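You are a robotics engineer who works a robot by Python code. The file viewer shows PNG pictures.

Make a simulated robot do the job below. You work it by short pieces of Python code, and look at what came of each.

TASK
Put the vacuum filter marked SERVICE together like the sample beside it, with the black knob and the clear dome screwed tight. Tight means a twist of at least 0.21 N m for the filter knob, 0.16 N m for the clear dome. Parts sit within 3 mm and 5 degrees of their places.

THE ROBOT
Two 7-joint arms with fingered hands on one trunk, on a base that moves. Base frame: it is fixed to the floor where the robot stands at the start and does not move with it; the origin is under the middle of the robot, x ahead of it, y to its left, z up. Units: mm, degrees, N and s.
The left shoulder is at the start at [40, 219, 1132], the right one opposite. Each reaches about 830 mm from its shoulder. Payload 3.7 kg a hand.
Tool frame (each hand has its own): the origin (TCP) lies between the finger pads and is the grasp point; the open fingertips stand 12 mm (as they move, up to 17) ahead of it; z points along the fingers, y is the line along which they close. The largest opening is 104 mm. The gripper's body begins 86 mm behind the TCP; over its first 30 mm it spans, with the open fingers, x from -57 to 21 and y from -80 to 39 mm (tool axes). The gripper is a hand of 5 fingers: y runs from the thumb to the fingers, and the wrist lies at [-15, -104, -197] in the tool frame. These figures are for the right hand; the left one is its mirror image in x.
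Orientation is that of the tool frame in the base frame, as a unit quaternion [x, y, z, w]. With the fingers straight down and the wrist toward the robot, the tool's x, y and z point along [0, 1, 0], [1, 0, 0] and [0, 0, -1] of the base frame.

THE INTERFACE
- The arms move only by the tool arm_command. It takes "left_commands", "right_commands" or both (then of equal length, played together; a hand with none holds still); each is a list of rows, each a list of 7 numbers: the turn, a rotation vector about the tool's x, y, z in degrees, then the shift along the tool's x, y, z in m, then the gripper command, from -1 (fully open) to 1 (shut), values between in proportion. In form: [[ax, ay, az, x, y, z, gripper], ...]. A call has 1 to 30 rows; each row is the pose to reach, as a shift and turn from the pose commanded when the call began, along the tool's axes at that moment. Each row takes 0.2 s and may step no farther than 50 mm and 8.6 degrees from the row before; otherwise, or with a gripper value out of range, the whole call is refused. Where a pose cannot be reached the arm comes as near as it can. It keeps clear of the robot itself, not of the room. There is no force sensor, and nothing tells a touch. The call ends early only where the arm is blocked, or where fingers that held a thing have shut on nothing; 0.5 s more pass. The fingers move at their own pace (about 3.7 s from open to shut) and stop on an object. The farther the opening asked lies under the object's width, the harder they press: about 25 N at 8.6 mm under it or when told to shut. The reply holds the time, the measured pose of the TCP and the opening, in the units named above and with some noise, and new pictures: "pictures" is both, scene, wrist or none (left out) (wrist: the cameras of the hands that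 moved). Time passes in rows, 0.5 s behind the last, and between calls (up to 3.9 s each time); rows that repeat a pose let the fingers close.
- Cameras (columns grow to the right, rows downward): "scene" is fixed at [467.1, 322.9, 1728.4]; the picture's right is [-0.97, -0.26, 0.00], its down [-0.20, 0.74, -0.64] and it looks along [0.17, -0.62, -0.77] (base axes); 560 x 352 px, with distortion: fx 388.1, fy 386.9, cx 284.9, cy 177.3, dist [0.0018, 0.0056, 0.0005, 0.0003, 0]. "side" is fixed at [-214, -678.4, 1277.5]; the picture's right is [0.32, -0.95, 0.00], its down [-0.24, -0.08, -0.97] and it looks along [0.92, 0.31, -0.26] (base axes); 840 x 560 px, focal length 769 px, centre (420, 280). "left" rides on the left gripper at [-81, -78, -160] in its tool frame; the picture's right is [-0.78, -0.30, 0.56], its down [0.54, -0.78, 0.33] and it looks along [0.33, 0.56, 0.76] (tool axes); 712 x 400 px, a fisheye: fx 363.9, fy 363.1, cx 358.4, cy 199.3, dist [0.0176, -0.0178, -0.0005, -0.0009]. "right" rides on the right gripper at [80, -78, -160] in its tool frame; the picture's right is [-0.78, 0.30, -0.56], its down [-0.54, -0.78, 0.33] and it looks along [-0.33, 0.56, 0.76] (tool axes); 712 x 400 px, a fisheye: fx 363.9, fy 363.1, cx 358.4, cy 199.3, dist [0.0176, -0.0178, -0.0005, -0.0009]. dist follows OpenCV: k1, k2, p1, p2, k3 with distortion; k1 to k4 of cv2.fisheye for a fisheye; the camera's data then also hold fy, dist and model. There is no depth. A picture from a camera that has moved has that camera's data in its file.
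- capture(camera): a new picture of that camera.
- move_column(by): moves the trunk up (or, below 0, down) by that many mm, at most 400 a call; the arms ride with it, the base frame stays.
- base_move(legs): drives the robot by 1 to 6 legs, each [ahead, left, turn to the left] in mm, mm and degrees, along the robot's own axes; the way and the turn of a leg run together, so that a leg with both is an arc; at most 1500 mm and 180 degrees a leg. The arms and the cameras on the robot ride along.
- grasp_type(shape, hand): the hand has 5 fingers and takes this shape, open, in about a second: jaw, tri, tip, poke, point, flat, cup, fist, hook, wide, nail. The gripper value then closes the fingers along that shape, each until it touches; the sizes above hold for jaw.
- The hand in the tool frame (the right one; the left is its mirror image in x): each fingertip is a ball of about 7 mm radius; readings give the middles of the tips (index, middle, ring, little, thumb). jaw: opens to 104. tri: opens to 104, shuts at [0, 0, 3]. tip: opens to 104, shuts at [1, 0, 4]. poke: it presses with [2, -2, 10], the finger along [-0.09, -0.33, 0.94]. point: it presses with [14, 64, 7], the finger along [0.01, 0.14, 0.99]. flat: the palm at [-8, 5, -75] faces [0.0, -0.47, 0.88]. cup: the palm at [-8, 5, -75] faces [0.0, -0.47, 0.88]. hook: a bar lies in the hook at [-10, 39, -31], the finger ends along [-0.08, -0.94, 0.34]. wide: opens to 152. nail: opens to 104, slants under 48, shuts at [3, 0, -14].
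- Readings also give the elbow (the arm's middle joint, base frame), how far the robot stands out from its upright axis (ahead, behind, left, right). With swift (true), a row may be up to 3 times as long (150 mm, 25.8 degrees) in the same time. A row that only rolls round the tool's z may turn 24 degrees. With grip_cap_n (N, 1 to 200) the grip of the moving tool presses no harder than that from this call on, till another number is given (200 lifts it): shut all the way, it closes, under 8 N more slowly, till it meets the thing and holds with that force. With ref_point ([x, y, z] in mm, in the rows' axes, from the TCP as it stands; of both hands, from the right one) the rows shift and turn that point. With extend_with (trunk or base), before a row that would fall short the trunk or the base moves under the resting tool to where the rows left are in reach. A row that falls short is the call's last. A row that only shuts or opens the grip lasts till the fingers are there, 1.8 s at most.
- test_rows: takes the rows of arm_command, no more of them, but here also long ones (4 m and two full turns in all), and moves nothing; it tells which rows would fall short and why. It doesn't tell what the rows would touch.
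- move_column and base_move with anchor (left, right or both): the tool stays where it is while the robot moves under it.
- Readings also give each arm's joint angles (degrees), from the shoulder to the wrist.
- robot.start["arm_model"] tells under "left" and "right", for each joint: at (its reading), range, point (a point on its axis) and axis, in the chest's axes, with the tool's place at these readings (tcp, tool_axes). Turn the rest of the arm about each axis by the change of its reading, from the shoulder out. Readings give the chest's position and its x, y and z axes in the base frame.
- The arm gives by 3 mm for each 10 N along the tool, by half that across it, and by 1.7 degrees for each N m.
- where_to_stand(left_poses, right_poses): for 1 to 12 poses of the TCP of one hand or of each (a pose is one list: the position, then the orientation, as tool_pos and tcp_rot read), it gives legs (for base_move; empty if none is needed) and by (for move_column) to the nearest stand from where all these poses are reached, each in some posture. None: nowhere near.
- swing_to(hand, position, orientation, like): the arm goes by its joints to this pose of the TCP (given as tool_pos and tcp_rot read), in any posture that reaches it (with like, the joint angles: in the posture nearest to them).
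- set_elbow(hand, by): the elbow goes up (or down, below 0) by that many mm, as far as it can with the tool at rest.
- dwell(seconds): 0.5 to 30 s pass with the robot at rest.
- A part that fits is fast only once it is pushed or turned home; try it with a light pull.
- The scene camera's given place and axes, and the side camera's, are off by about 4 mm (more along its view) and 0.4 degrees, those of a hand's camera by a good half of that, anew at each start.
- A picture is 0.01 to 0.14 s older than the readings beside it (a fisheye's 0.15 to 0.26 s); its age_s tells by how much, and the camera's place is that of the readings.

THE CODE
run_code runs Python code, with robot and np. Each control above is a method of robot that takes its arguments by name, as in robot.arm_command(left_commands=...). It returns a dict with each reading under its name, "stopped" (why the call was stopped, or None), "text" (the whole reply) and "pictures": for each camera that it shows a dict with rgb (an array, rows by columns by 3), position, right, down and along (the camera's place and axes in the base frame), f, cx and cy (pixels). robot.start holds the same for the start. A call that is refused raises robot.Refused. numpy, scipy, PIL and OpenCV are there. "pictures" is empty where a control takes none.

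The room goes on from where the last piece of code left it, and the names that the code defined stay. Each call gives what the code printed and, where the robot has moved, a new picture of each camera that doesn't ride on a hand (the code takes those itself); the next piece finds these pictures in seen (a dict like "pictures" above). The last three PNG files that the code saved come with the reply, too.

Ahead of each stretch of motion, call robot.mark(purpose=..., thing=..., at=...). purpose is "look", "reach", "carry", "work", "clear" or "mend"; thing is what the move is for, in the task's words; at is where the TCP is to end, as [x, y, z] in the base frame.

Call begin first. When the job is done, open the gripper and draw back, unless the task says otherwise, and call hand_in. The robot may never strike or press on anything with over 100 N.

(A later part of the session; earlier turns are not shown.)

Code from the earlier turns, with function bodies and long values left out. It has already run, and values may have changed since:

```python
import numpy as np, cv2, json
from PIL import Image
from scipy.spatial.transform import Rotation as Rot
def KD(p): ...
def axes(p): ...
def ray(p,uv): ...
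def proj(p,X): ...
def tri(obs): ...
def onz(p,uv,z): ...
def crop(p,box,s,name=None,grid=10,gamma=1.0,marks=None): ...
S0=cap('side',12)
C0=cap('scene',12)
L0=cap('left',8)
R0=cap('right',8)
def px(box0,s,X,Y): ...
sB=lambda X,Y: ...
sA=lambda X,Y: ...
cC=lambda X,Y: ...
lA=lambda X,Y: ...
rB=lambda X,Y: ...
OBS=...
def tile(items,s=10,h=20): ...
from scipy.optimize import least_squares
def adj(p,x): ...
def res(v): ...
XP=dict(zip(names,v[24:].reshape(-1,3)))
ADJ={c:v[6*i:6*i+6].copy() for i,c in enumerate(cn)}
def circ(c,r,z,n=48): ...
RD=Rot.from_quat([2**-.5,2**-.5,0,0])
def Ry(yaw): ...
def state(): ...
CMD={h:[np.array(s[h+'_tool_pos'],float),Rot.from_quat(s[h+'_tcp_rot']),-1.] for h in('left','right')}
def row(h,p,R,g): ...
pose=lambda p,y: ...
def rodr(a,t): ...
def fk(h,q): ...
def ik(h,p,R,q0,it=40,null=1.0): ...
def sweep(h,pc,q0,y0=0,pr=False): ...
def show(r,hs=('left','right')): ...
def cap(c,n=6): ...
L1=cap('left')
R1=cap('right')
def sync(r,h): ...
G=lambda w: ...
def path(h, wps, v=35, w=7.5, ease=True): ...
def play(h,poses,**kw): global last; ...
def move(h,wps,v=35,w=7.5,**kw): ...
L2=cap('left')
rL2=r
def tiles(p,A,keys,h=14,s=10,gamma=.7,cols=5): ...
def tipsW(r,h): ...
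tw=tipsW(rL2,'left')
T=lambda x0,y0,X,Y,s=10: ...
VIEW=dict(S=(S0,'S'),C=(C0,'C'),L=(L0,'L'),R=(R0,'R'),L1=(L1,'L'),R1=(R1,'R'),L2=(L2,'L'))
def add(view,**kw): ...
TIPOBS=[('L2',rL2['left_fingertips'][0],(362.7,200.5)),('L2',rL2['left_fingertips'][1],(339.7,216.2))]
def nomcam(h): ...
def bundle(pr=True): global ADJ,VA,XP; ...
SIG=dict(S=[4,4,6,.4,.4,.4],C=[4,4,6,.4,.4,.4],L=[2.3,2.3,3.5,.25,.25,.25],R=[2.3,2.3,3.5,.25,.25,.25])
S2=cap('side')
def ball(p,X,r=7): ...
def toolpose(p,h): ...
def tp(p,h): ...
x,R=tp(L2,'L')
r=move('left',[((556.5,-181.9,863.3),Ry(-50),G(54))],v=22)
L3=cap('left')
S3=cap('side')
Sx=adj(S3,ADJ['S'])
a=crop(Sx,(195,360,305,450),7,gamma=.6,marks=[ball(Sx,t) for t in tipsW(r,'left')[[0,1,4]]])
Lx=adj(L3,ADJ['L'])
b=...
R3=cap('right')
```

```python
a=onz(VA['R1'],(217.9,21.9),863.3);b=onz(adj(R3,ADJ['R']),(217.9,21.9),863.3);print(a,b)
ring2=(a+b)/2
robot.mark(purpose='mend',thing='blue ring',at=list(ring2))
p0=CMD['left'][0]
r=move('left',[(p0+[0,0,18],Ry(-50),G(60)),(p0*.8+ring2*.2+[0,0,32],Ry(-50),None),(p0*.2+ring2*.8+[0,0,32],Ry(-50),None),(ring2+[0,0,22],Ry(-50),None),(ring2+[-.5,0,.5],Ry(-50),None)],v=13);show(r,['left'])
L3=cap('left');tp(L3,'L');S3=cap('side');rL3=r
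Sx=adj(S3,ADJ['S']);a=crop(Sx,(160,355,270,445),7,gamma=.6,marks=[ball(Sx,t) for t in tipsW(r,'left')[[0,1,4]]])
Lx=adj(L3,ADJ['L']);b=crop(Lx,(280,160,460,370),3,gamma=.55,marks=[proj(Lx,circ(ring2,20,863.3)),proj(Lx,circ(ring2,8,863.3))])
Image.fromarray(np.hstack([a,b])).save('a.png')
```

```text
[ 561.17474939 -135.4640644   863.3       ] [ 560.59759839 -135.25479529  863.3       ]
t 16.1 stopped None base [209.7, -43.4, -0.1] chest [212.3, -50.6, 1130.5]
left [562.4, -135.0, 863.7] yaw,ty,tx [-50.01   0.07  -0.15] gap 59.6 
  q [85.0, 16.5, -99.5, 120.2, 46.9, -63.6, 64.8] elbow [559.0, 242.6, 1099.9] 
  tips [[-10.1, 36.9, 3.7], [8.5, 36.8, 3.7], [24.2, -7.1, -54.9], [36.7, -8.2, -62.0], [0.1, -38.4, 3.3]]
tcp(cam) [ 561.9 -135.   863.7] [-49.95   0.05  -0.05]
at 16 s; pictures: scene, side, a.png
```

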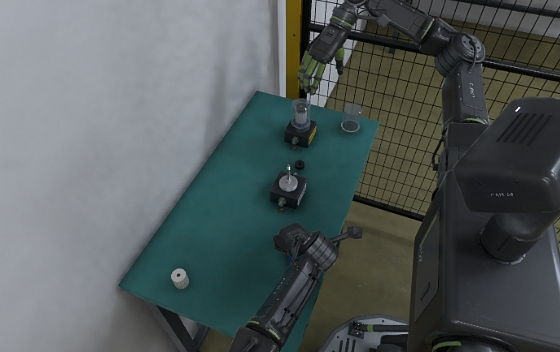

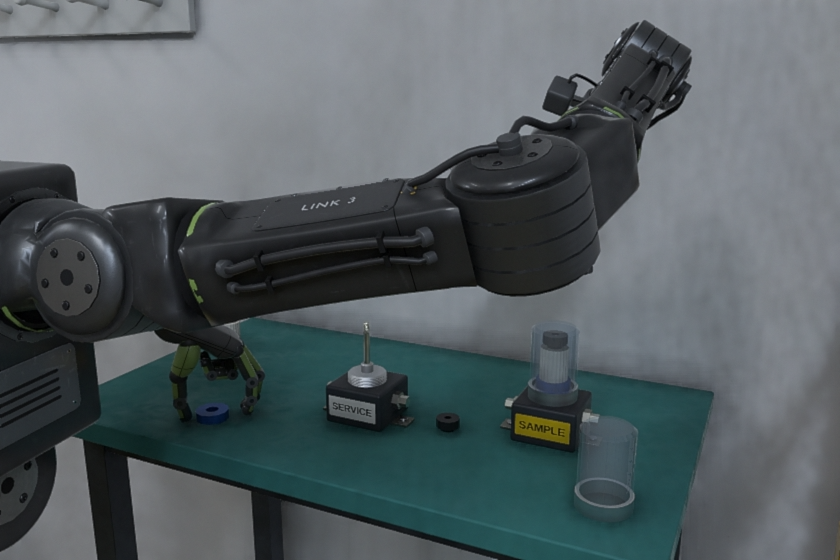

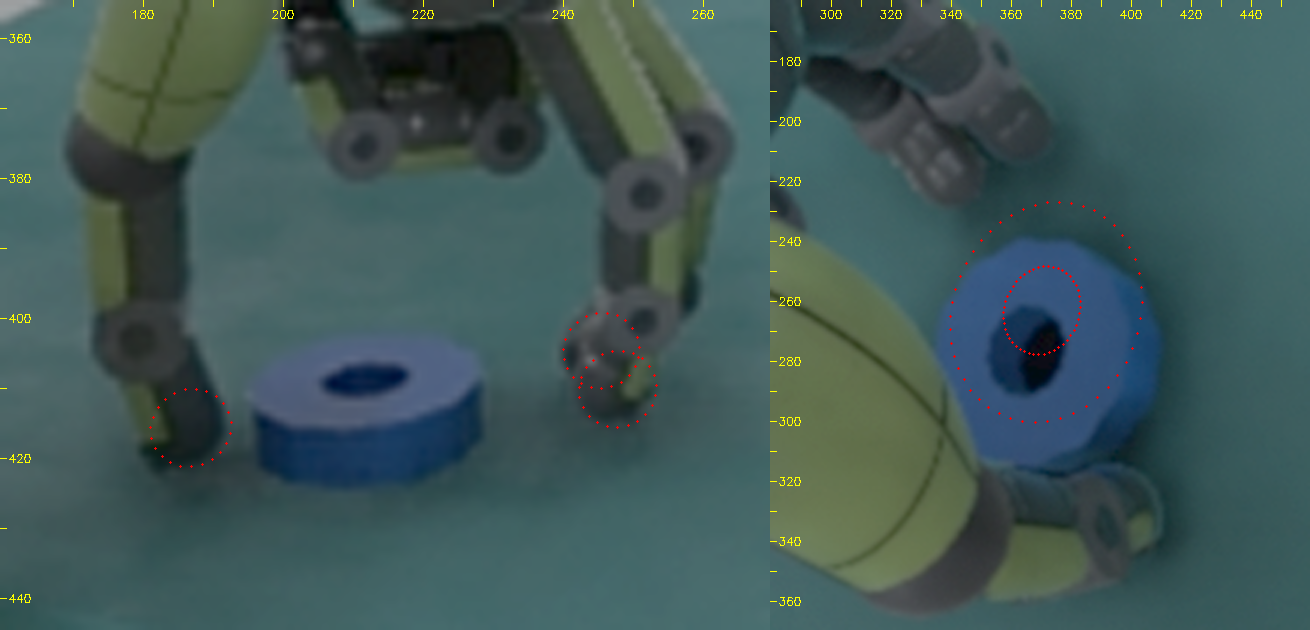

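```python
X,e=tri([(Lx,(365.2,276.2)),(Sx,(211.7,408.8))]);print(X,e,onz(Lx,(365.2,276.2),863.3))
x,_=toolpose(L3,'L');d=onz(Lx,(365.2,276.2),863.3)-x;d[2]=-.3;print(d)
assert np.linalg.norm(d)<12
p1=CMD['left'][0]+d
robot.mark(purpose='mend',thing='blue ring',at=list(x+d))
r=play('left',[[CMD['left'][0]+d*.6,Ry(-50),G(56)],[p1,Ry(-50),G(50)],[p1,Ry(-50),1]],grip_cap_n=10);show(r,['left'])
L4=cap('left');tp(L4,'L');S4=cap('side');rL4=r
Sx=adj(S4,ADJ['S']);a=crop(Sx,(160,355,270,445),7,gamma=.6,marks=[ball(Sx,t) for t in tipsW(r,'left')[[0,1,4]]])
Lx=adj(L4,ADJ['L']);b=crop(Lx,(280,160,460,370),3,gamma=.55,marks=[proj(Lx,circ(X,20,863.3)),proj(Lx,circ(X,8,863.3))])
Image.fromarray(np.hstack([a,b])).save('a.png')
```

```text
[ 561.05673327 -127.6153158   863.34684996] [array([0.5, 0.6]), array([ 0.3, -0.2])] [ 561.49906446 -127.8682411   863.3       ]
[-0.36450662  7.16495604 -0.3       ]
t 18.1 stopped None base [209.7, -43.4, -0.1] chest [212.3, -50.5, 1130.6]
left [561.2, -129.1, 862.7] yaw,ty,tx [-50.01   0.07  -0.15] gap 36.6 
  q [84.8, 17.8, -99.7, 121.2, 46.6, -63.4, 64.6] elbow [555.9, 250.6, 1101.2] 
  tips [[-9.2, 23.9, 4.4], [8.6, 25.6, 3.5], [25.3, -7.3, -59.7], [35.8, -7.1, -66.3], [0.2, -25.0, 1.4]]
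tcp(cam) [ 560.2 -126.6  862.8] [-49.96  -0.04  -0.16]
at 18 s; pictures: scene, side, a.png
```

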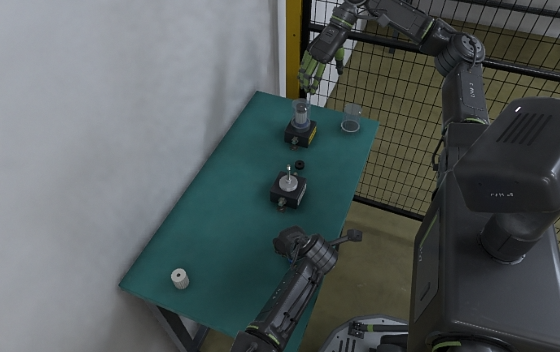

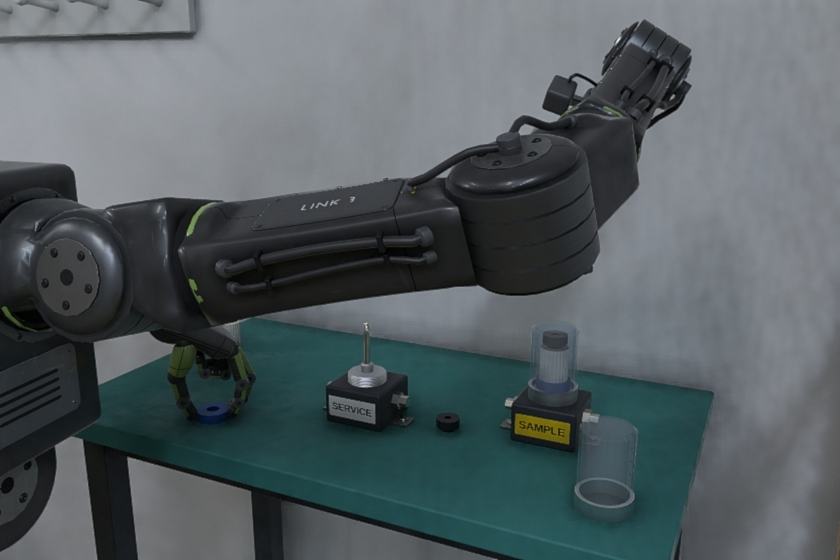

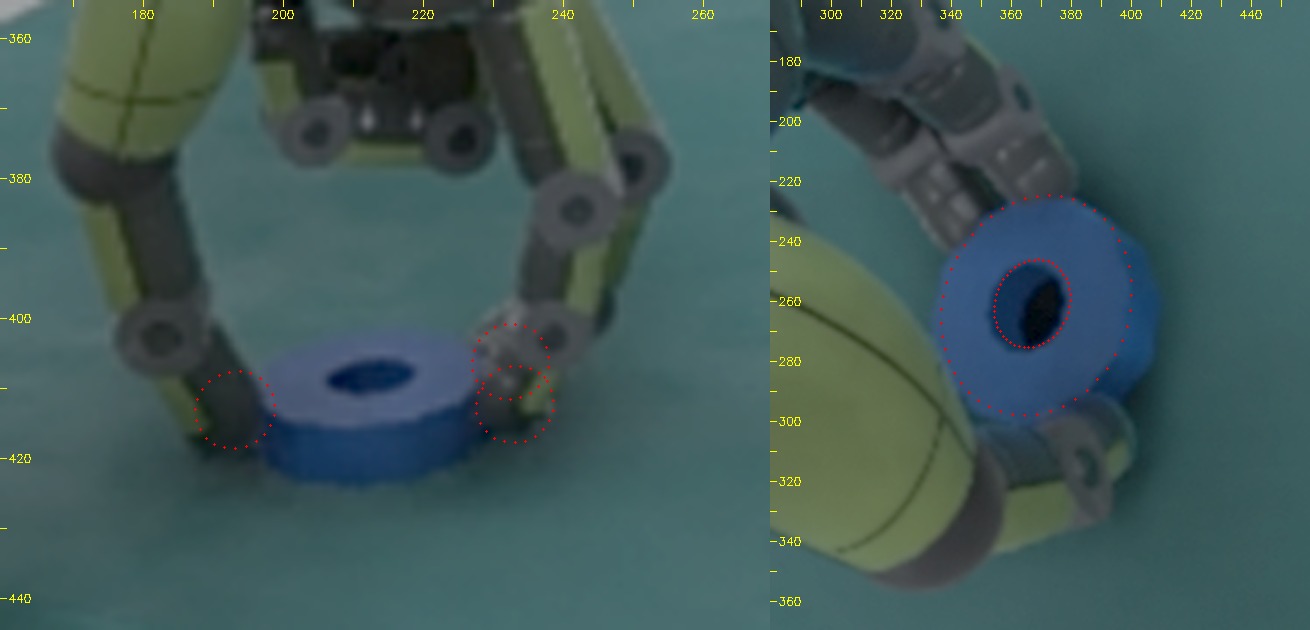

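```python
robot.mark(purpose='carry',thing='blue ring',at=[632.9,-314.5,926])
p0=CMD['left'][0];ST=XP['stud'].copy()
tgt=np.array([ST[0],ST[1],999.])
poses=[[p0+[0,0,6],Ry(-50),1]]
CM=CMD['left'];CMD['left']=poses[0]
poses+=path('left',[(p0+[2,-4,70],Ry(-50),1),(p0+[18,-45,130],Ry(-50),1),(tgt+[-25,65,14],Ry(-50),1),(tgt+[-5,12,10],Ry(-50),1),(tgt,Ry(-50),1)],v=28);CMD['left']=CM
r=play('left',poses);show(r,['left'])
LOG={'left':[],'right':[]}
def look(h,r=None):
    global Lp,Rp,Sp,Lx,Rx,Sx
    Lp=cap('left');Rp=cap('right');Sp=cap('side',8)
    Lx=adj(Lp,ADJ['L']);Rx=adj(Rp,ADJ['R']);Sx=adj(Sp,ADJ['S'])
    x,R=tp(Lp if h=='left' else Rp,h[0].upper())
    if r is not None:
        LOG[h].append((x+np.array(r[h+'_tool_pos']))/2-CMD[h][0]);print('meas-cmd',LOG[h][-1].round(1),'mean',np.mean(LOG[h][-6:],0).round(1))
def around(p,X,hw,hh,s,**kw):
    u,v=proj(p,X)[0];H,W=p['rgb'].shape[:2]
    x0=int(np.clip(round(u)-hw,0,W-2*hw));y0=int(np.clip(round(v)-hh,0,H-2*hh));print('box',x0,y0,'scale',s)
    mk=kw.pop('M',None)
    return crop(p,(x0,y0,x0+2*hw,y0+2*hh),s,marks=None if mk is None else [proj(p,m) for m in mk],**kw)
look('left',r);L5,R5,S5=Lp,Rp,Sp
M=[circ(ST,3.2,ST[2],10),circ(ST,25,913)]
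around(Sx,ST-[0,0,10],50,60,8,name='a.png',gamma=.7,M=M);around(Lx,ST,90,75,5,name='b.png',gamma=.7,M=M);around(Rx,ST,55,55,8,name='c.png',gamma=.7,M=M);
```

```text
t 21.2 stopped None base [209.7, -43.4, -0.1] chest [213.2, -51.8, 1131.4]
left [634.1, -315.0, 998.2] yaw,ty,tx [-50.01   0.11  -0.04] gap 36.2 
  q [98.2, -15.0, -86.5, 72.9, 72.8, -65.0, 43.2] elbow [548.1, 71.2, 1176.2] 
  tips [[-9.2, 23.9, 4.4], [9.0, 24.3, 3.2], [25.1, -2.6, -66.1], [37.1, -6.9, -71.8], [0.2, -25.0, 1.4]]
tcp(cam) [ 633.3 -314.3  999.2] [-49.98   0.02  -0.02]
meas-cmd [ 0.8 -0.1 -0.3] mean [ 0.8 -0.1 -0.3]
box 316 270 scale 8
box 298 195 scale 5
box 245 22 scale 8
at 21 s; pictures: scene, side, a.png, b.png, c.png
```

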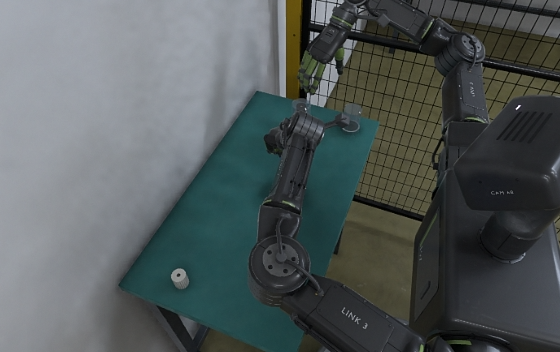

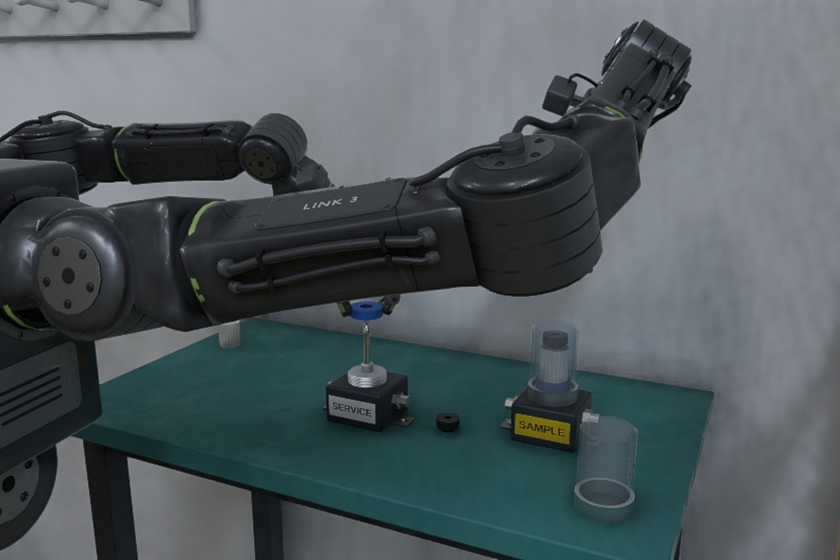

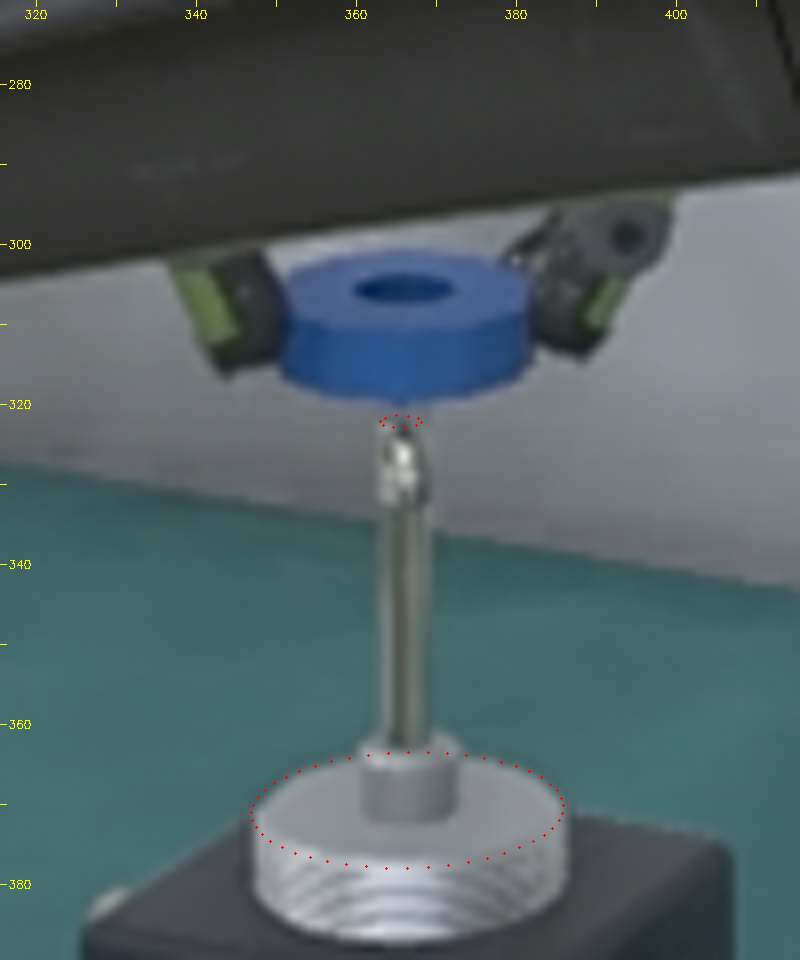

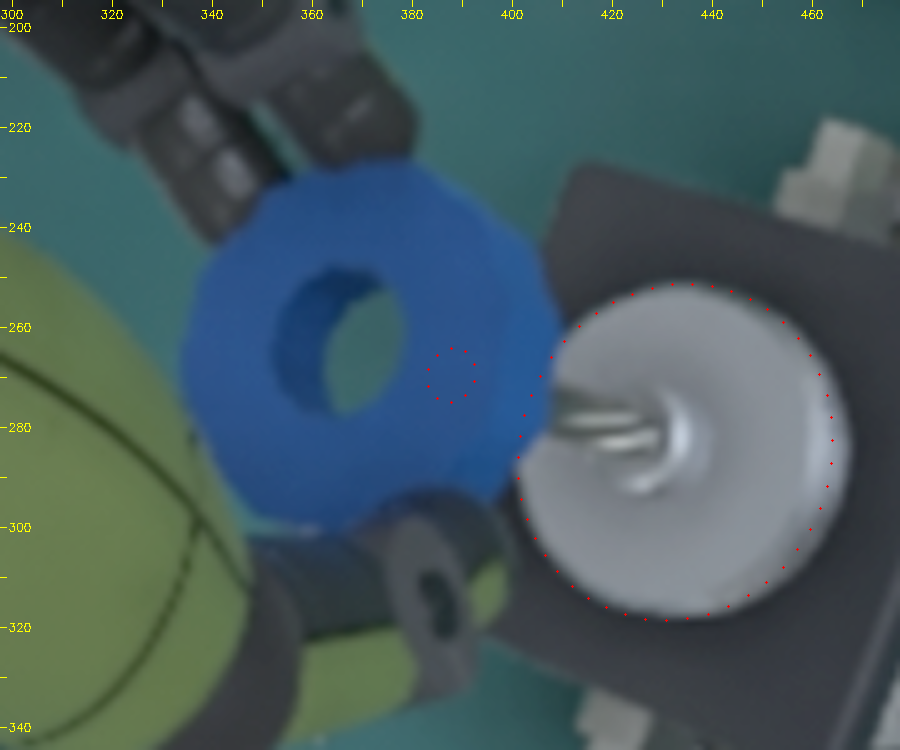

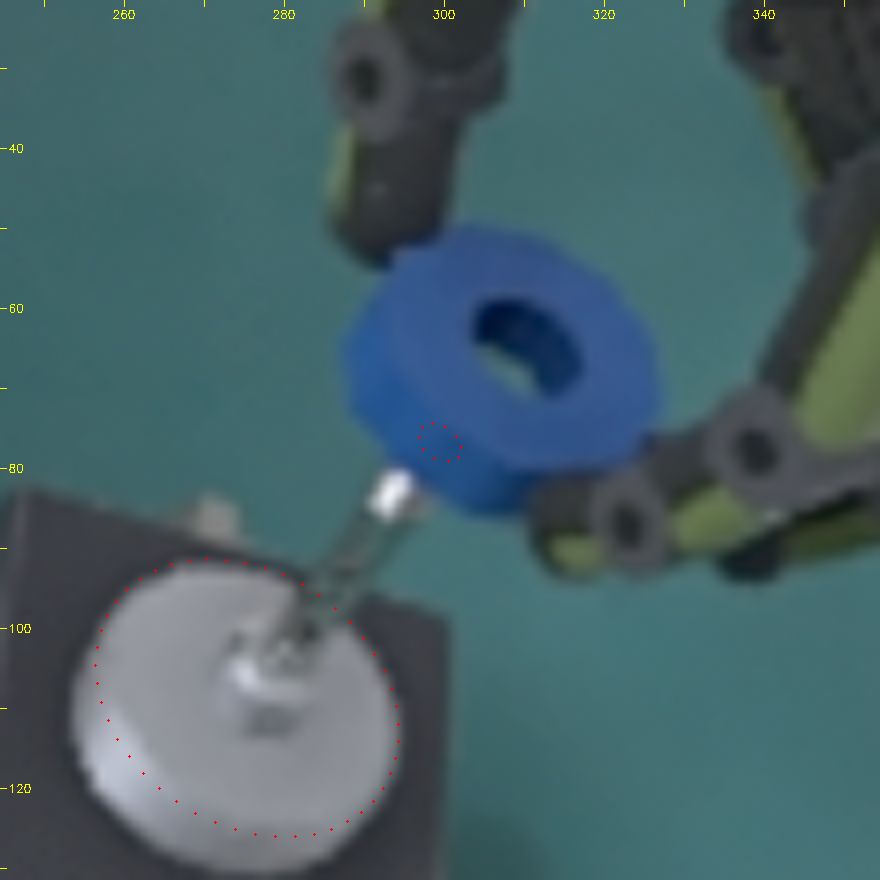

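```python
from scipy.ndimage import map_coordinates,gaussian_filter
from scipy.spatial import ConvexHull
def edgefit(p,uv,sel=None,rad=3,minc=3,scale=True):
    # uv: closed convex outline in the picture; gives shift (du,dv) and growth that fit the picture's edges
    im=p['rgb'].astype(float);t=np.roll(uv,-1,0)-np.roll(uv,1,0);n=np.c_[t[:,1],-t[:,0]];n/=np.linalg.norm(n,axis=1)[:,None]
    if np.mean(np.sum(n*(uv-uv.mean(0)),1))<0: n=-n
    ok=np.ones(len(uv),bool) if sel is None else sel(uv)
    ss=np.arange(-rad-1,rad+1.01,.1);A=[];b=[];W=[]
    for q,nn in zip(uv[ok],n[ok]):
        pts=q+ss[:,None]*nn;pr=np.array([map_coordinates(im[...,c],[pts[:,1],pts[:,0]],order=1,mode='nearest') for c in range(3)])
        g=np.linalg.norm(gaussian_filter(pr,(0,5),order=(0,1),mode='nearest'),axis=0)*10;i=10+np.argmax(g[10:-10])
        if g[i]>minc and 10<i<len(ss)-11: A.append([nn[0],nn[1],1]);b.append(ss[i])
    A=np.array(A);b=np.array(b)
    if not scale: A=A[:,:2]
    so=least_squares(lambda x:A@x-b,np.zeros(A.shape[1]),loss='soft_l1',f_scale=.25);return so.x,len(b),np.median(np.abs(so.fun))
def outline(p,pts,n=70):
    uv=proj(p,pts);h=uv[ConvexHull(uv).vertices];h=np.vstack([h,h[:1]]);L=np.r_[0,np.cumsum(np.linalg.norm(np.diff(h,axis=0),axis=1))];t=np.linspace(0,L[-1],n,endpoint=False)
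    return np.c_[np.interp(t,L,h[:,0]),np.interp(t,L,h[:,1])]
def cyl(c,r,z0,z1): return np.vstack([circ(c,r,z0,90),circ(c,r,z1,90)])
def shifted(p,d):
    q=dict(p);q['cx']=p['cx']+d[0];q['cy']=p['cy']+d[1];return q
BOSS=cyl(ST,24.9,899.5,913)
out=[]
for nm,p in [('S',Sx),('L',Lx),('R',Rx),('L2',VA['L2']),('R1',VA['R1']),('L0',VA['L']),('R0',VA['R']),('L1',VA['L1']),('C',VA['C'])]:
    f=edgefit(p,outline(p,BOSS));print(nm,f);out.append(shifted(p,f[0]))
X,e=tri(list(zip(out[:3],[(365.9,305.6),(365.3,262.7),(310.4,64.9)])));print(X,X-ST,e)
```

```text
S (array([ 0.11522378, -0.43924325, -0.48972978]), 70, np.float64(0.19823133224743447))
L (array([-1.19398558, -0.69461536, -1.30303284]), 67, np.float64(0.19163796680934153))
R (array([ 0.46982722,  0.0890574 , -0.68467738]), 69, np.float64(0.2616855644026612))
L2 (array([-0.20434746, -0.11885647, -1.00976826]), 68, np.float64(0.24457926572624944))
R1 (array([ 0.09332693,  0.2749287 , -0.69812888]), 70, np.float64(0.16649332801038996))
L0 (array([-0.02836434, -0.06026411, -0.3949189 ]), 70, np.float64(0.061174552821546435))
R0 (array([ 0.16288415,  0.10243456, -0.52536099]), 70, np.float64(0.1909976980578123))
L1 (array([ 0.1447876 ,  0.12072309, -0.34154716]), 67, np.float64(0.17473477044063523))
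C (array([-0.06814576, -0.10322257, -0.32056955]), 67, np.float64(0.13567070794394454))
[ 634.20026281 -314.09576001  999.50930004] [ 1.30349148  0.42258401 21.14481117] [array([-0.3, -0.1]), array([-0.4, -0.4]), array([-0.2,  0.3])]
at 21 s; pictures: none, as the robot has not moved
```

```python
BOSS=cyl(ST,24.3,900,913)
print(edgefit(Lx,outline(Lx,BOSS)))
p0=CMD['left'][0]+[-.9,-.3,0]
r=move('left',[(p0-[0,0,8],Ry(-50),1),((p0[0],p0[1],938.5),Ry(-50),1)],v=12);show(r,['left'])
look('left',r);L6,R6,S6=Lp,Rp,Sp
M=[circ(ST,3.2,ST[2],10),circ(ST,8,939,20),circ(ST,20,939),circ(ST,20,927)]
c=ST-[0,0,35]
around(Sx,c,50,50,8,name='a.png',gamma=.7,M=M);around(Lx,c,90,75,5,name='b.png',gamma=.7,M=M);around(Rx,c,55,55,8,name='c.png',gamma=.7,M=M);
```

```text
(array([-1.03719681, -0.65373447, -0.48756764]), 68, np.float64(0.20559165948520952))
t 22.8 stopped None base [209.7, -43.4, -0.1] chest [213.7, -52.2, 1130.5]
left [632.2, -313.7, 938.8] yaw,ty,tx [-50.01   0.18  -0.19] gap 35.2 
  q [93.3, -14.7, -92.4, 74.7, 67.8, -59.9, 47.1] elbow [551.9, 72.3, 1148.8] 
  tips [[-9.2, 23.9, 4.4], [9.0, 24.3, 3.2], [25.1, -2.6, -66.1], [37.1, -6.9, -71.8], [-1.1, -24.8, 2.8]]
tcp(cam) [ 632.6 -314.   939. ] [-49.93   0.09  -0.04]
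meas-cmd [0.4 1.  0.4] mean [0.6 0.4 0.1]
box 316 298 scale 8
box 273 185 scale 5
box 231 39 scale 8
at 23 s; pictures: scene, side, a.png, b.png, c.png
```

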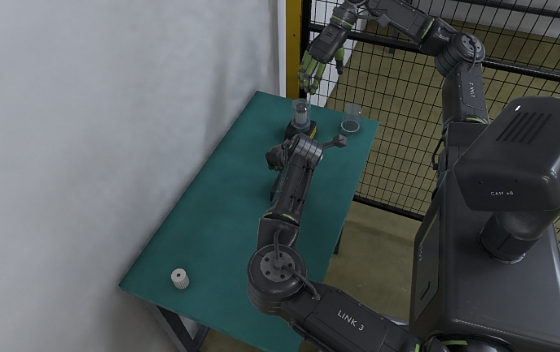

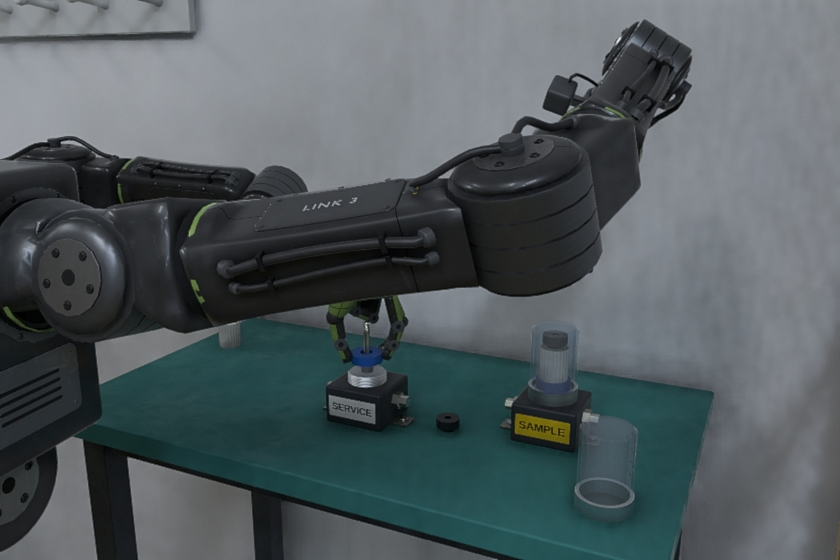

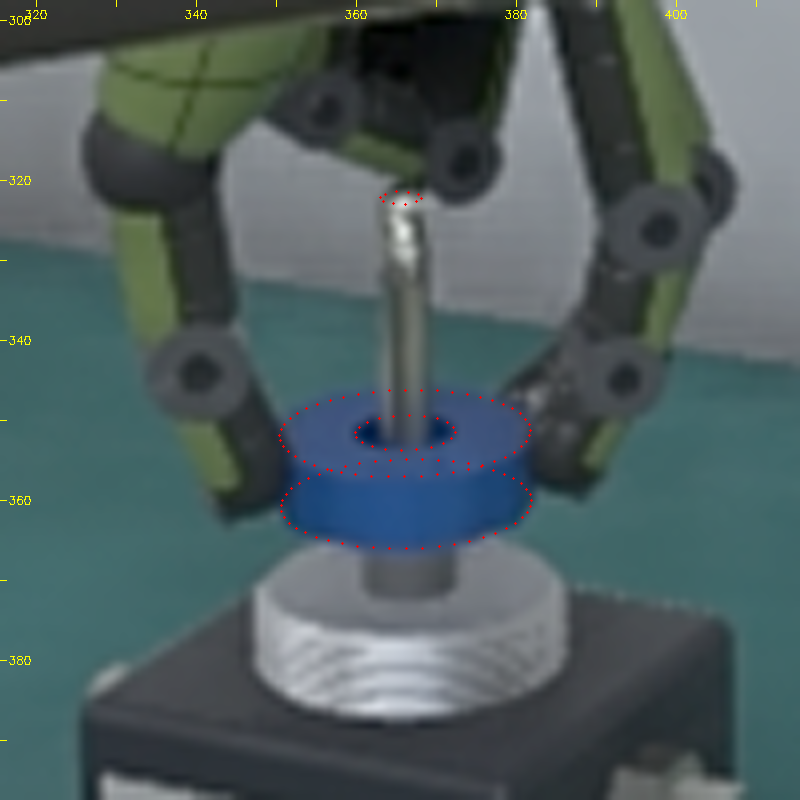

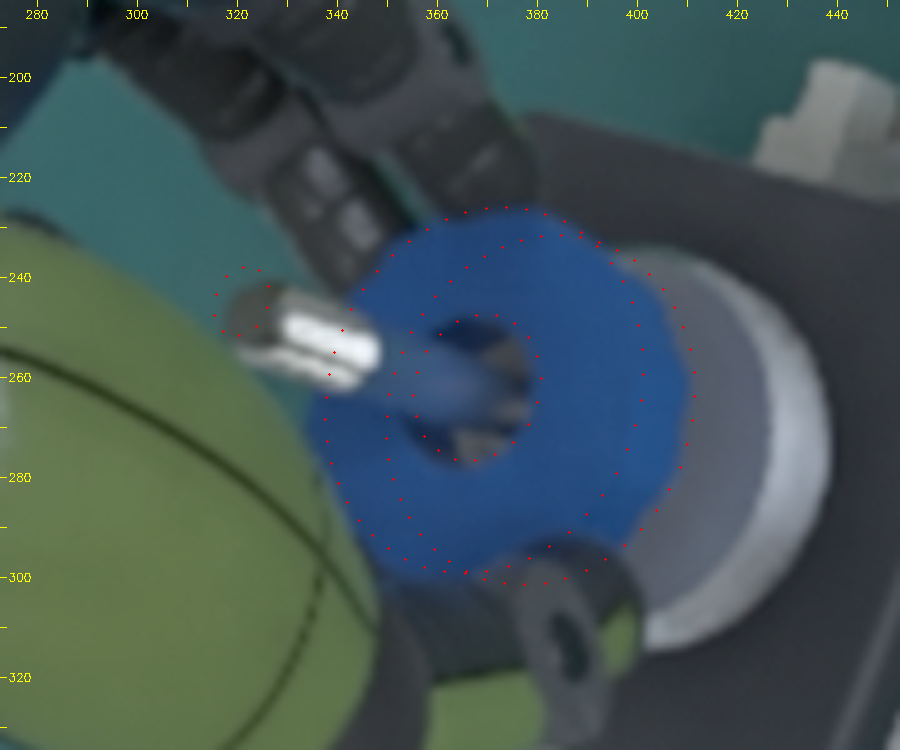

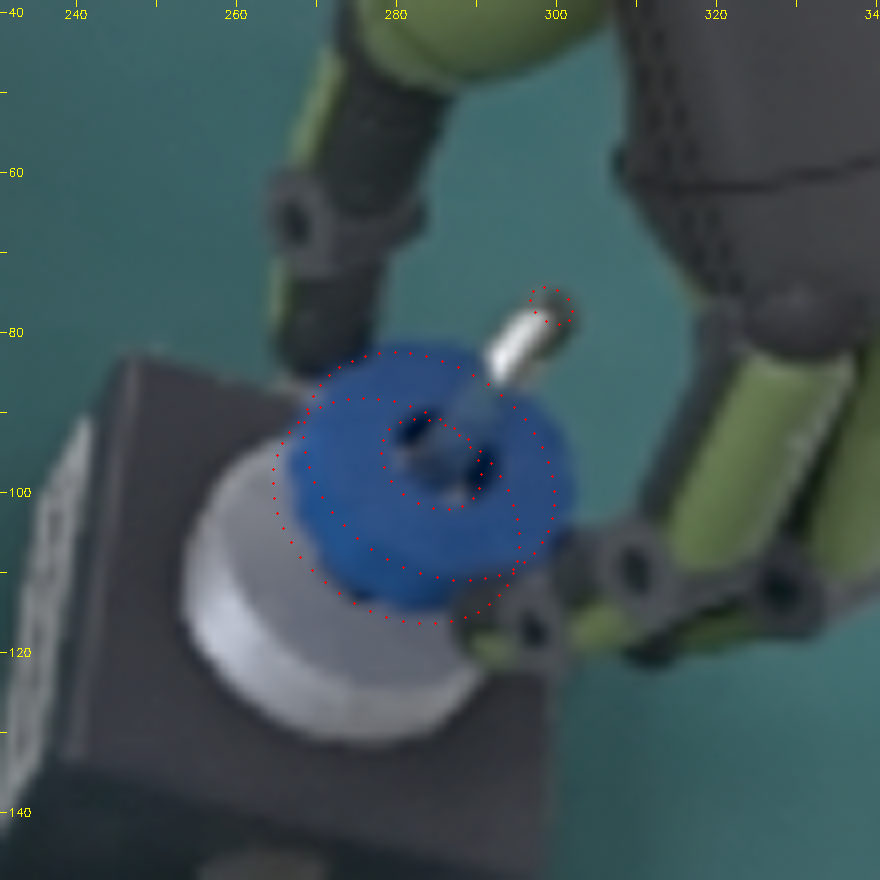

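```python
def imshift(pa,pb,box):
    x0,y0,x1,y1=box;g=lambda p:cv2.cvtColor(p['rgb'],cv2.COLOR_RGB2GRAY)[y0:y1,x0:x1].astype(np.float32)
    w=np.eye(2,3,dtype=np.float32);cc,w=cv2.findTransformECC(g(pa),g(pb),w,cv2.MOTION_TRANSLATION,(3,100,1e-5),None,1);return w[:,2],cc
def Rfix(p):
    d,cc=imshift(R1,p,(224,135,300,178));q=shifted(VA['R1'],d+[.1,.25]);q['rgb']=p['rgb'];return q
def fitobj(views,model,x0,free=(0,1,2),it=3,rad=3):
    X=np.array(x0,float)
    for k in range(it):
        obs=[]
        for p,sel in views:
            f=edgefit(p,outline(p,model(X)),sel,rad=rad if k<it-1 else 2);obs.append((p,proj(p,X)[0]+f[0][:2]))
            if k==it-1: print('  ',f[0].round(2),f[1],round(f[2],2))
        X,e=tri(obs)
    return X,e
Sf=shifted(Sx,(.15,-.1))
ringm=lambda X:cyl(X,19.8,X[2]-12,X[2])
X,e=fitobj([(Sf,None),(Rfix(R6),None)],ringm,[ST[0]+1.5,ST[1]+.5,939]);print(X,X-ST,e)
X,e=fitobj([(shifted(adj(S5,ADJ['S']),(.15,-.1)),None),(Rfix(R5),None)],ringm,[ST[0]+1.5,ST[1]+.5,999]);print(X,X-ST,e)
f=edgefit(Lx,outline(Lx,ringm([ST[0]+1,ST[1],939])),lambda uv:(uv[:,0]>350));print(f)
f=edgefit(Lx,outline(Lx,BOSS),lambda uv:(uv[:,0]>403));print(f)
```

```text
[0.3  0.54 0.36] 63 0.19
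   [ 0.07 -0.98  0.52] 63 0.39
[ 635.1990794  -312.18234985  938.47968847] [  2.30230807   2.33599417 -39.88480041] [array([-0.6, -0.5]), array([-0.1,  0.8])]
   [0.1  0.05 0.23] 68 0.2
   [ 0.07 -0.65  0.46] 63 0.26
[ 633.58707263 -314.59927225 1000.32371768] [ 0.69030131 -0.08092823 21.95922881] [array([-0.2, -0.2]), array([-0.1,  0.4])]
(array([-0.29907259,  0.5954034 ,  0.59309216]), 42, np.float64(0.5366033702706754))
(array([ 0.29079178,  1.71196058, -0.01276304]), 32, np.float64(0.1628323945528637))
at 23 s; pictures: none, as the robot has not moved
```

```python
print(imshift(R1,R6,(224,135,300,178)),imshift(R1,R5,(224,135,300,178)),imshift(S0,S6,(326,390,410,432)))
Lf=shifted(Lx,(1.0,2.0))
X,e=tri([(Sf,(366.1,351.6)),(Lf,(366.3,263.1)),(Rfix(R6),(286.4,95.0))]);print(X,X-ST,e)
print(proj(Rfix(R6),ST),proj(Rx,ST))
M=[circ(X,8,X[2],20),circ(X,20,X[2]),circ(X,20,X[2]-12),circ(ST,24.3,913),circ(ST,24.3,900),circ(ST,3.2,977.6,10)]
around(Rfix(R6),c,40,40,10,name='c.png',gamma=.6,M=M);around(Lf,c+[0,0,-5],70,55,7,name='b.png',gamma=.6,M=M);
```

```text
(array([0.3622843, 0.7259241], dtype=float32), 0.886506093870685) (array([0.6409072 , 0.21783252], dtype=float32), 0.9811098884892056) (array([-0.02069033, -0.04259878], dtype=float32), 0.9897486630532988)
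[ 633.86107631 -313.6498168   939.8559242 ] [  0.96430499   0.86852722 -38.50856468] [array([-0.1, -1.1]), array([-0.3,  1.7]), array([-0.6,  1.4])]
[[299.74523853  77.40557354]] [[299.47300652  76.75181619]]
box 246 55 scale 10
box 299 209 scale 7
at 23 s; pictures: c.png, b.png
```

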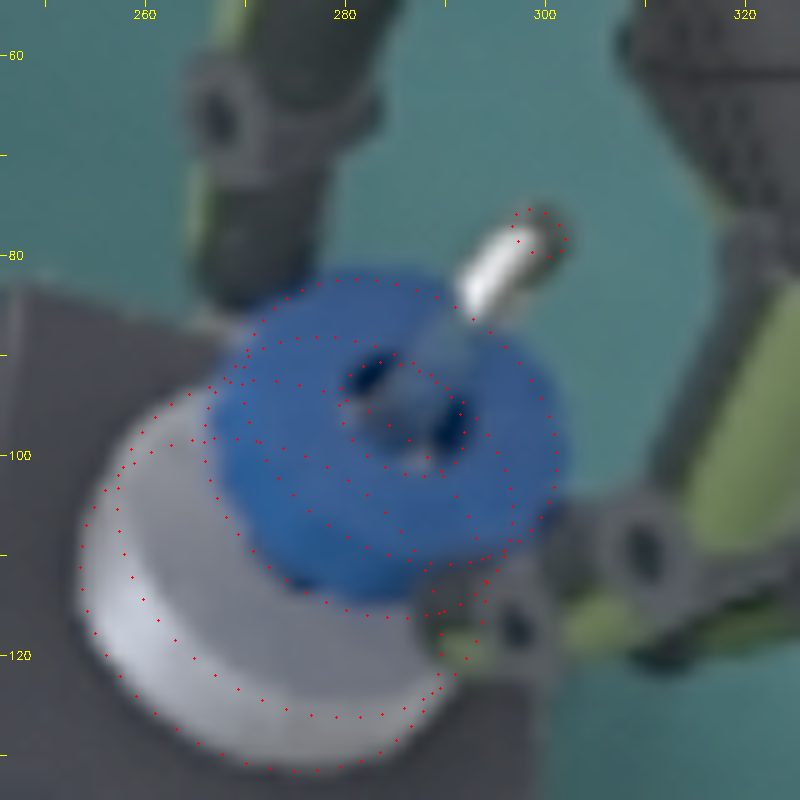

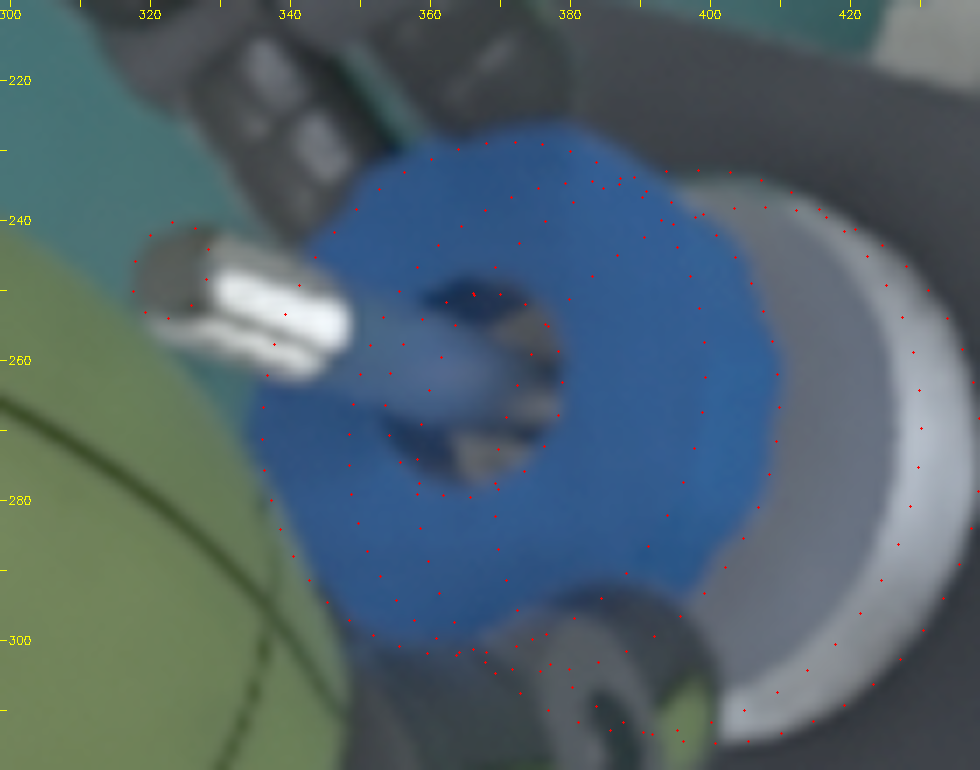

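```python
def path(h,wps,v=35,w=7.5,start=None):
    st0=CMD[h] if start is None else start
    P=[st0[0]];Rs=[st0[1]];Gs=[st0[2]]
    for p,R,g in wps: P.append(np.array(p,float));Rs.append(R);Gs.append(Gs[-1] if g is None else g)
    d=[max(np.linalg.norm(P[i+1]-P[i])/v,np.degrees((Rs[i].inv()*Rs[i+1]).magnitude())/w,1e-3) for i in range(len(wps))]
    T=np.r_[0,np.cumsum(d)]
    if T[-1]>1.6: st=np.r_[.5,np.ones(int(np.ceil(T[-1]-1.13))),.55,.08]
    elif T[-1]>.9: st=np.array([1,.6,.06])
    else: st=np.array([1,.08])
    ts=np.cumsum(st)/st.sum()*T[-1];out=[]
    for t in ts:
        i=min(np.searchsorted(T,t-1e-9)-1,len(d)-1);i=max(i,0);u=min(1,(t-T[i])/d[i])
        out.append([P[i]+u*(P[i+1]-P[i]),Rs[i]*Rot.from_rotvec(u*(Rs[i].inv()*Rs[i+1]).as_rotvec()),Gs[i+1]])
    return out
p0=CMD['left'][0]+[-.6,.1,0]
r=move('left',[(p0-[0,0,1.5],Ry(-50),1),((p0[0],p0[1],924.8),Ry(-50),1)],v=3.5);show(r,['left'])
look('left',r);L7,R7,S7=Lp,Rp,Sp
M=[circ(ST,3.2,ST[2],10),circ(ST,8,925,20),circ(ST,20,925),circ(ST,20,913)]
c=ST-[0,0,45]
around(Sx,c,50,50,8,name='a.png',gamma=.7,M=M);around(Lx,c,90,75,5,name='b.png',gamma=.7,M=M);around(Rx,c,55,55,8,name='c.png',gamma=.7,M=M);
```

```text
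t 24.4 stopped None base [209.7, -43.4, -0.1] chest [213.7, -52.1, 1130.6]
left [632.8, -314.1, 925.4] yaw,ty,tx [-50.01   0.07  -0.15] gap 34.2 
  q [91.8, -14.8, -93.5, 74.6, 66.3, -59.0, 47.7] elbow [551.4, 71.5, 1141.7] 
  tips [[-9.2, 23.9, 4.4], [8.9, 25.0, 4.0], [25.1, -2.6, -66.1], [37.1, -6.9, -71.8], [0.0, -24.8, 3.2]]
tcp(cam) [ 632.7 -314.1  924.3] [-49.99   0.05  -0.13]
meas-cmd [1.3 0.6 0.1] mean [0.8 0.5 0.1]
box 316 306 scale 8
box 268 184 scale 5
box 228 44 scale 8
at 24 s; pictures: scene, side, a.png, b.png, c.png
```

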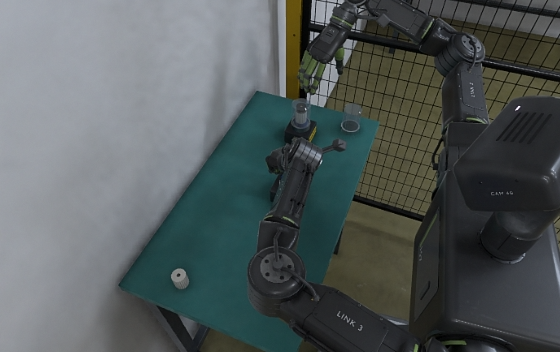

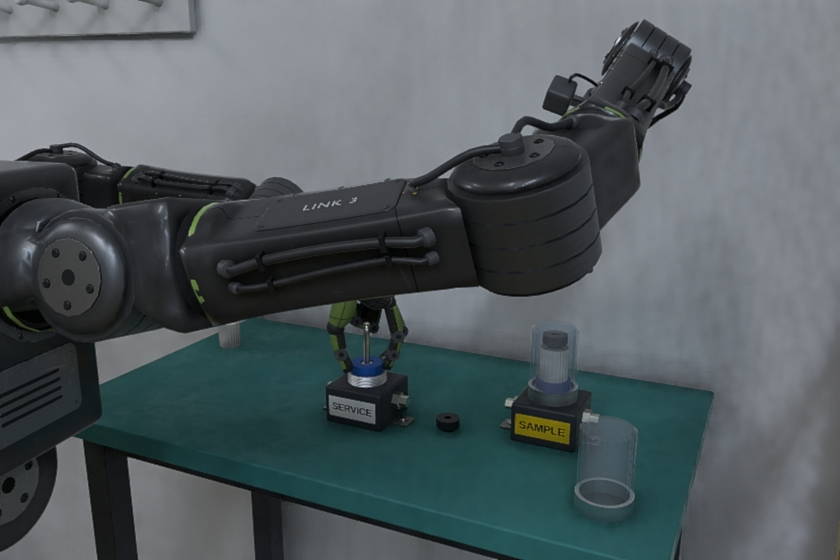

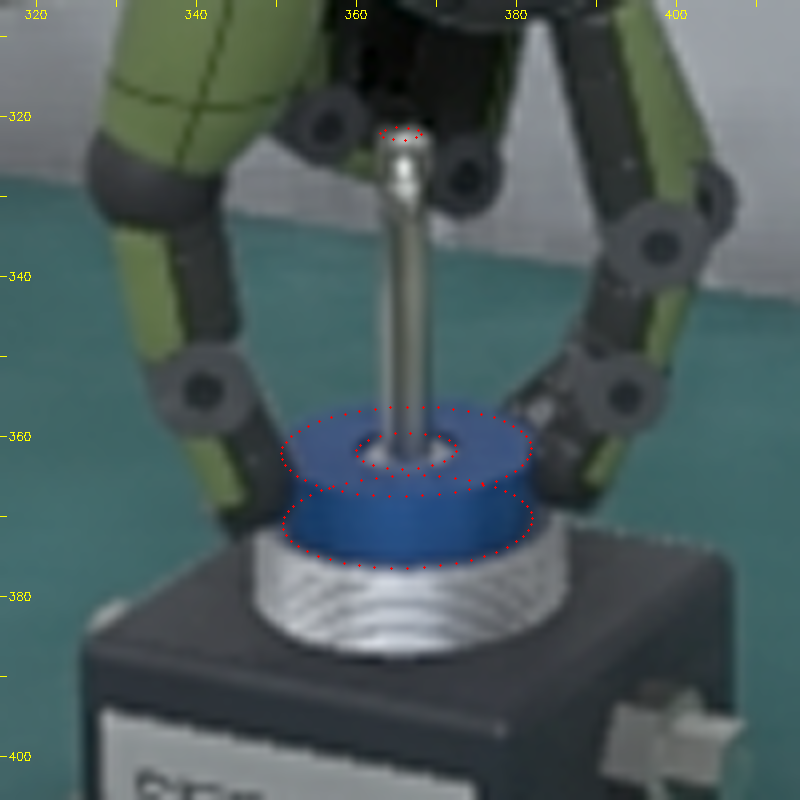

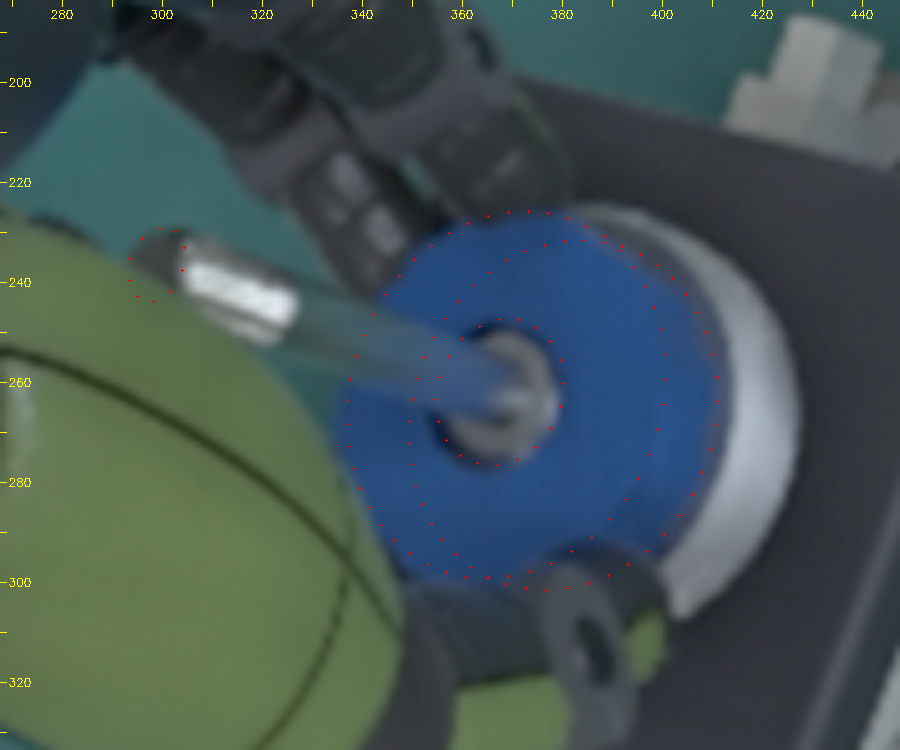

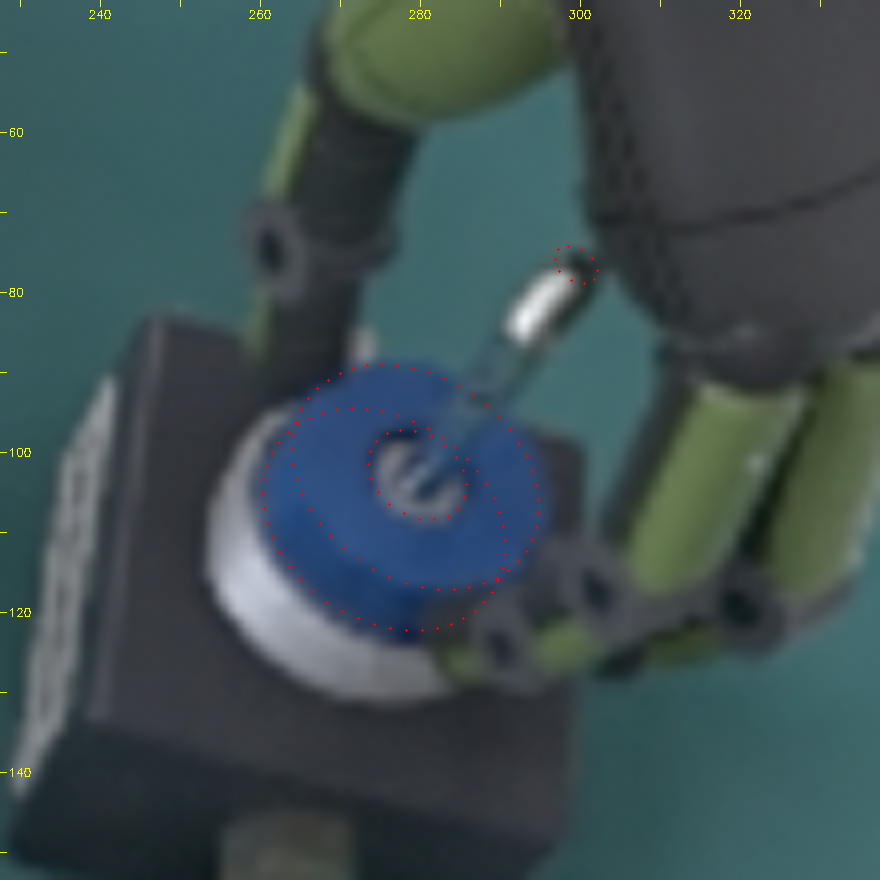

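```python
PL_STUD=CMD['left'][0].copy();print(PL_STUD)
p0=CMD['left'][0]
robot.mark(purpose='clear',thing='blue ring',at=[p0[0],p0[1],1008])
a=[[p0,Ry(-50),G(56)]]
a+=[[p0+[0,0,z],Ry(-50),G(56)] for z in (10,34,60,82)]
r=play('left',a)
E=XP['elem'];robot.mark(purpose='reach',thing='white filter element',at=[E[0],E[1],881])
r=move('left',[(p0+[15,30,90],Ry(-47),None),(E+[-20,-35,65],Ry(-22),None),(E+[-.8,-.5,28],Ry(-20),None)],v=40);show(r,['left'])
look('left',r);L8=Lp
M=[circ(E,4.2,E[2],10),circ(E,16.7,E[2]),circ(E,16.7,E[2]-40)]
around(Lx,E,90,75,5,name='b.png',gamma=.7,M=M)
M=[circ(ST,3.2,ST[2],10),circ(ST,8,925,20),circ(ST,20,925),circ(ST,20,913)]
around(Sx,c,50,50,8,name='a.png',gamma=.7,M=M);
```

```text
[ 631.39677133 -314.71834402  924.8       ]
t 29.6 stopped None base [209.7, -43.4, -0.1] chest [213.2, -49.9, 1127.6]
left [814.4, 4.2, 917.5] yaw,ty,tx [-19.79   0.19  -0.13] gap 56.3 
  q [90.4, 25.9, -92.9, 83.4, 65.4, -58.9, 45.5] elbow [547.5, 291.4, 1129.9] 
  tips [[-9.0, 35.0, 3.5], [8.9, 35.2, 4.0], [24.8, -6.5, -55.7], [36.3, -8.2, -61.4], [-0.3, -35.7, 2.7]]
tcp(cam) [813.2   3.5 918.4] [-19.93   0.11  -0.15]
meas-cmd [ 2.4 -0.2 -1.4] mean [ 1.2  0.3 -0.3]
box 302 199 scale 5
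box 316 306 scale 8
at 30 s; pictures: scene, side, b.png, a.png
```

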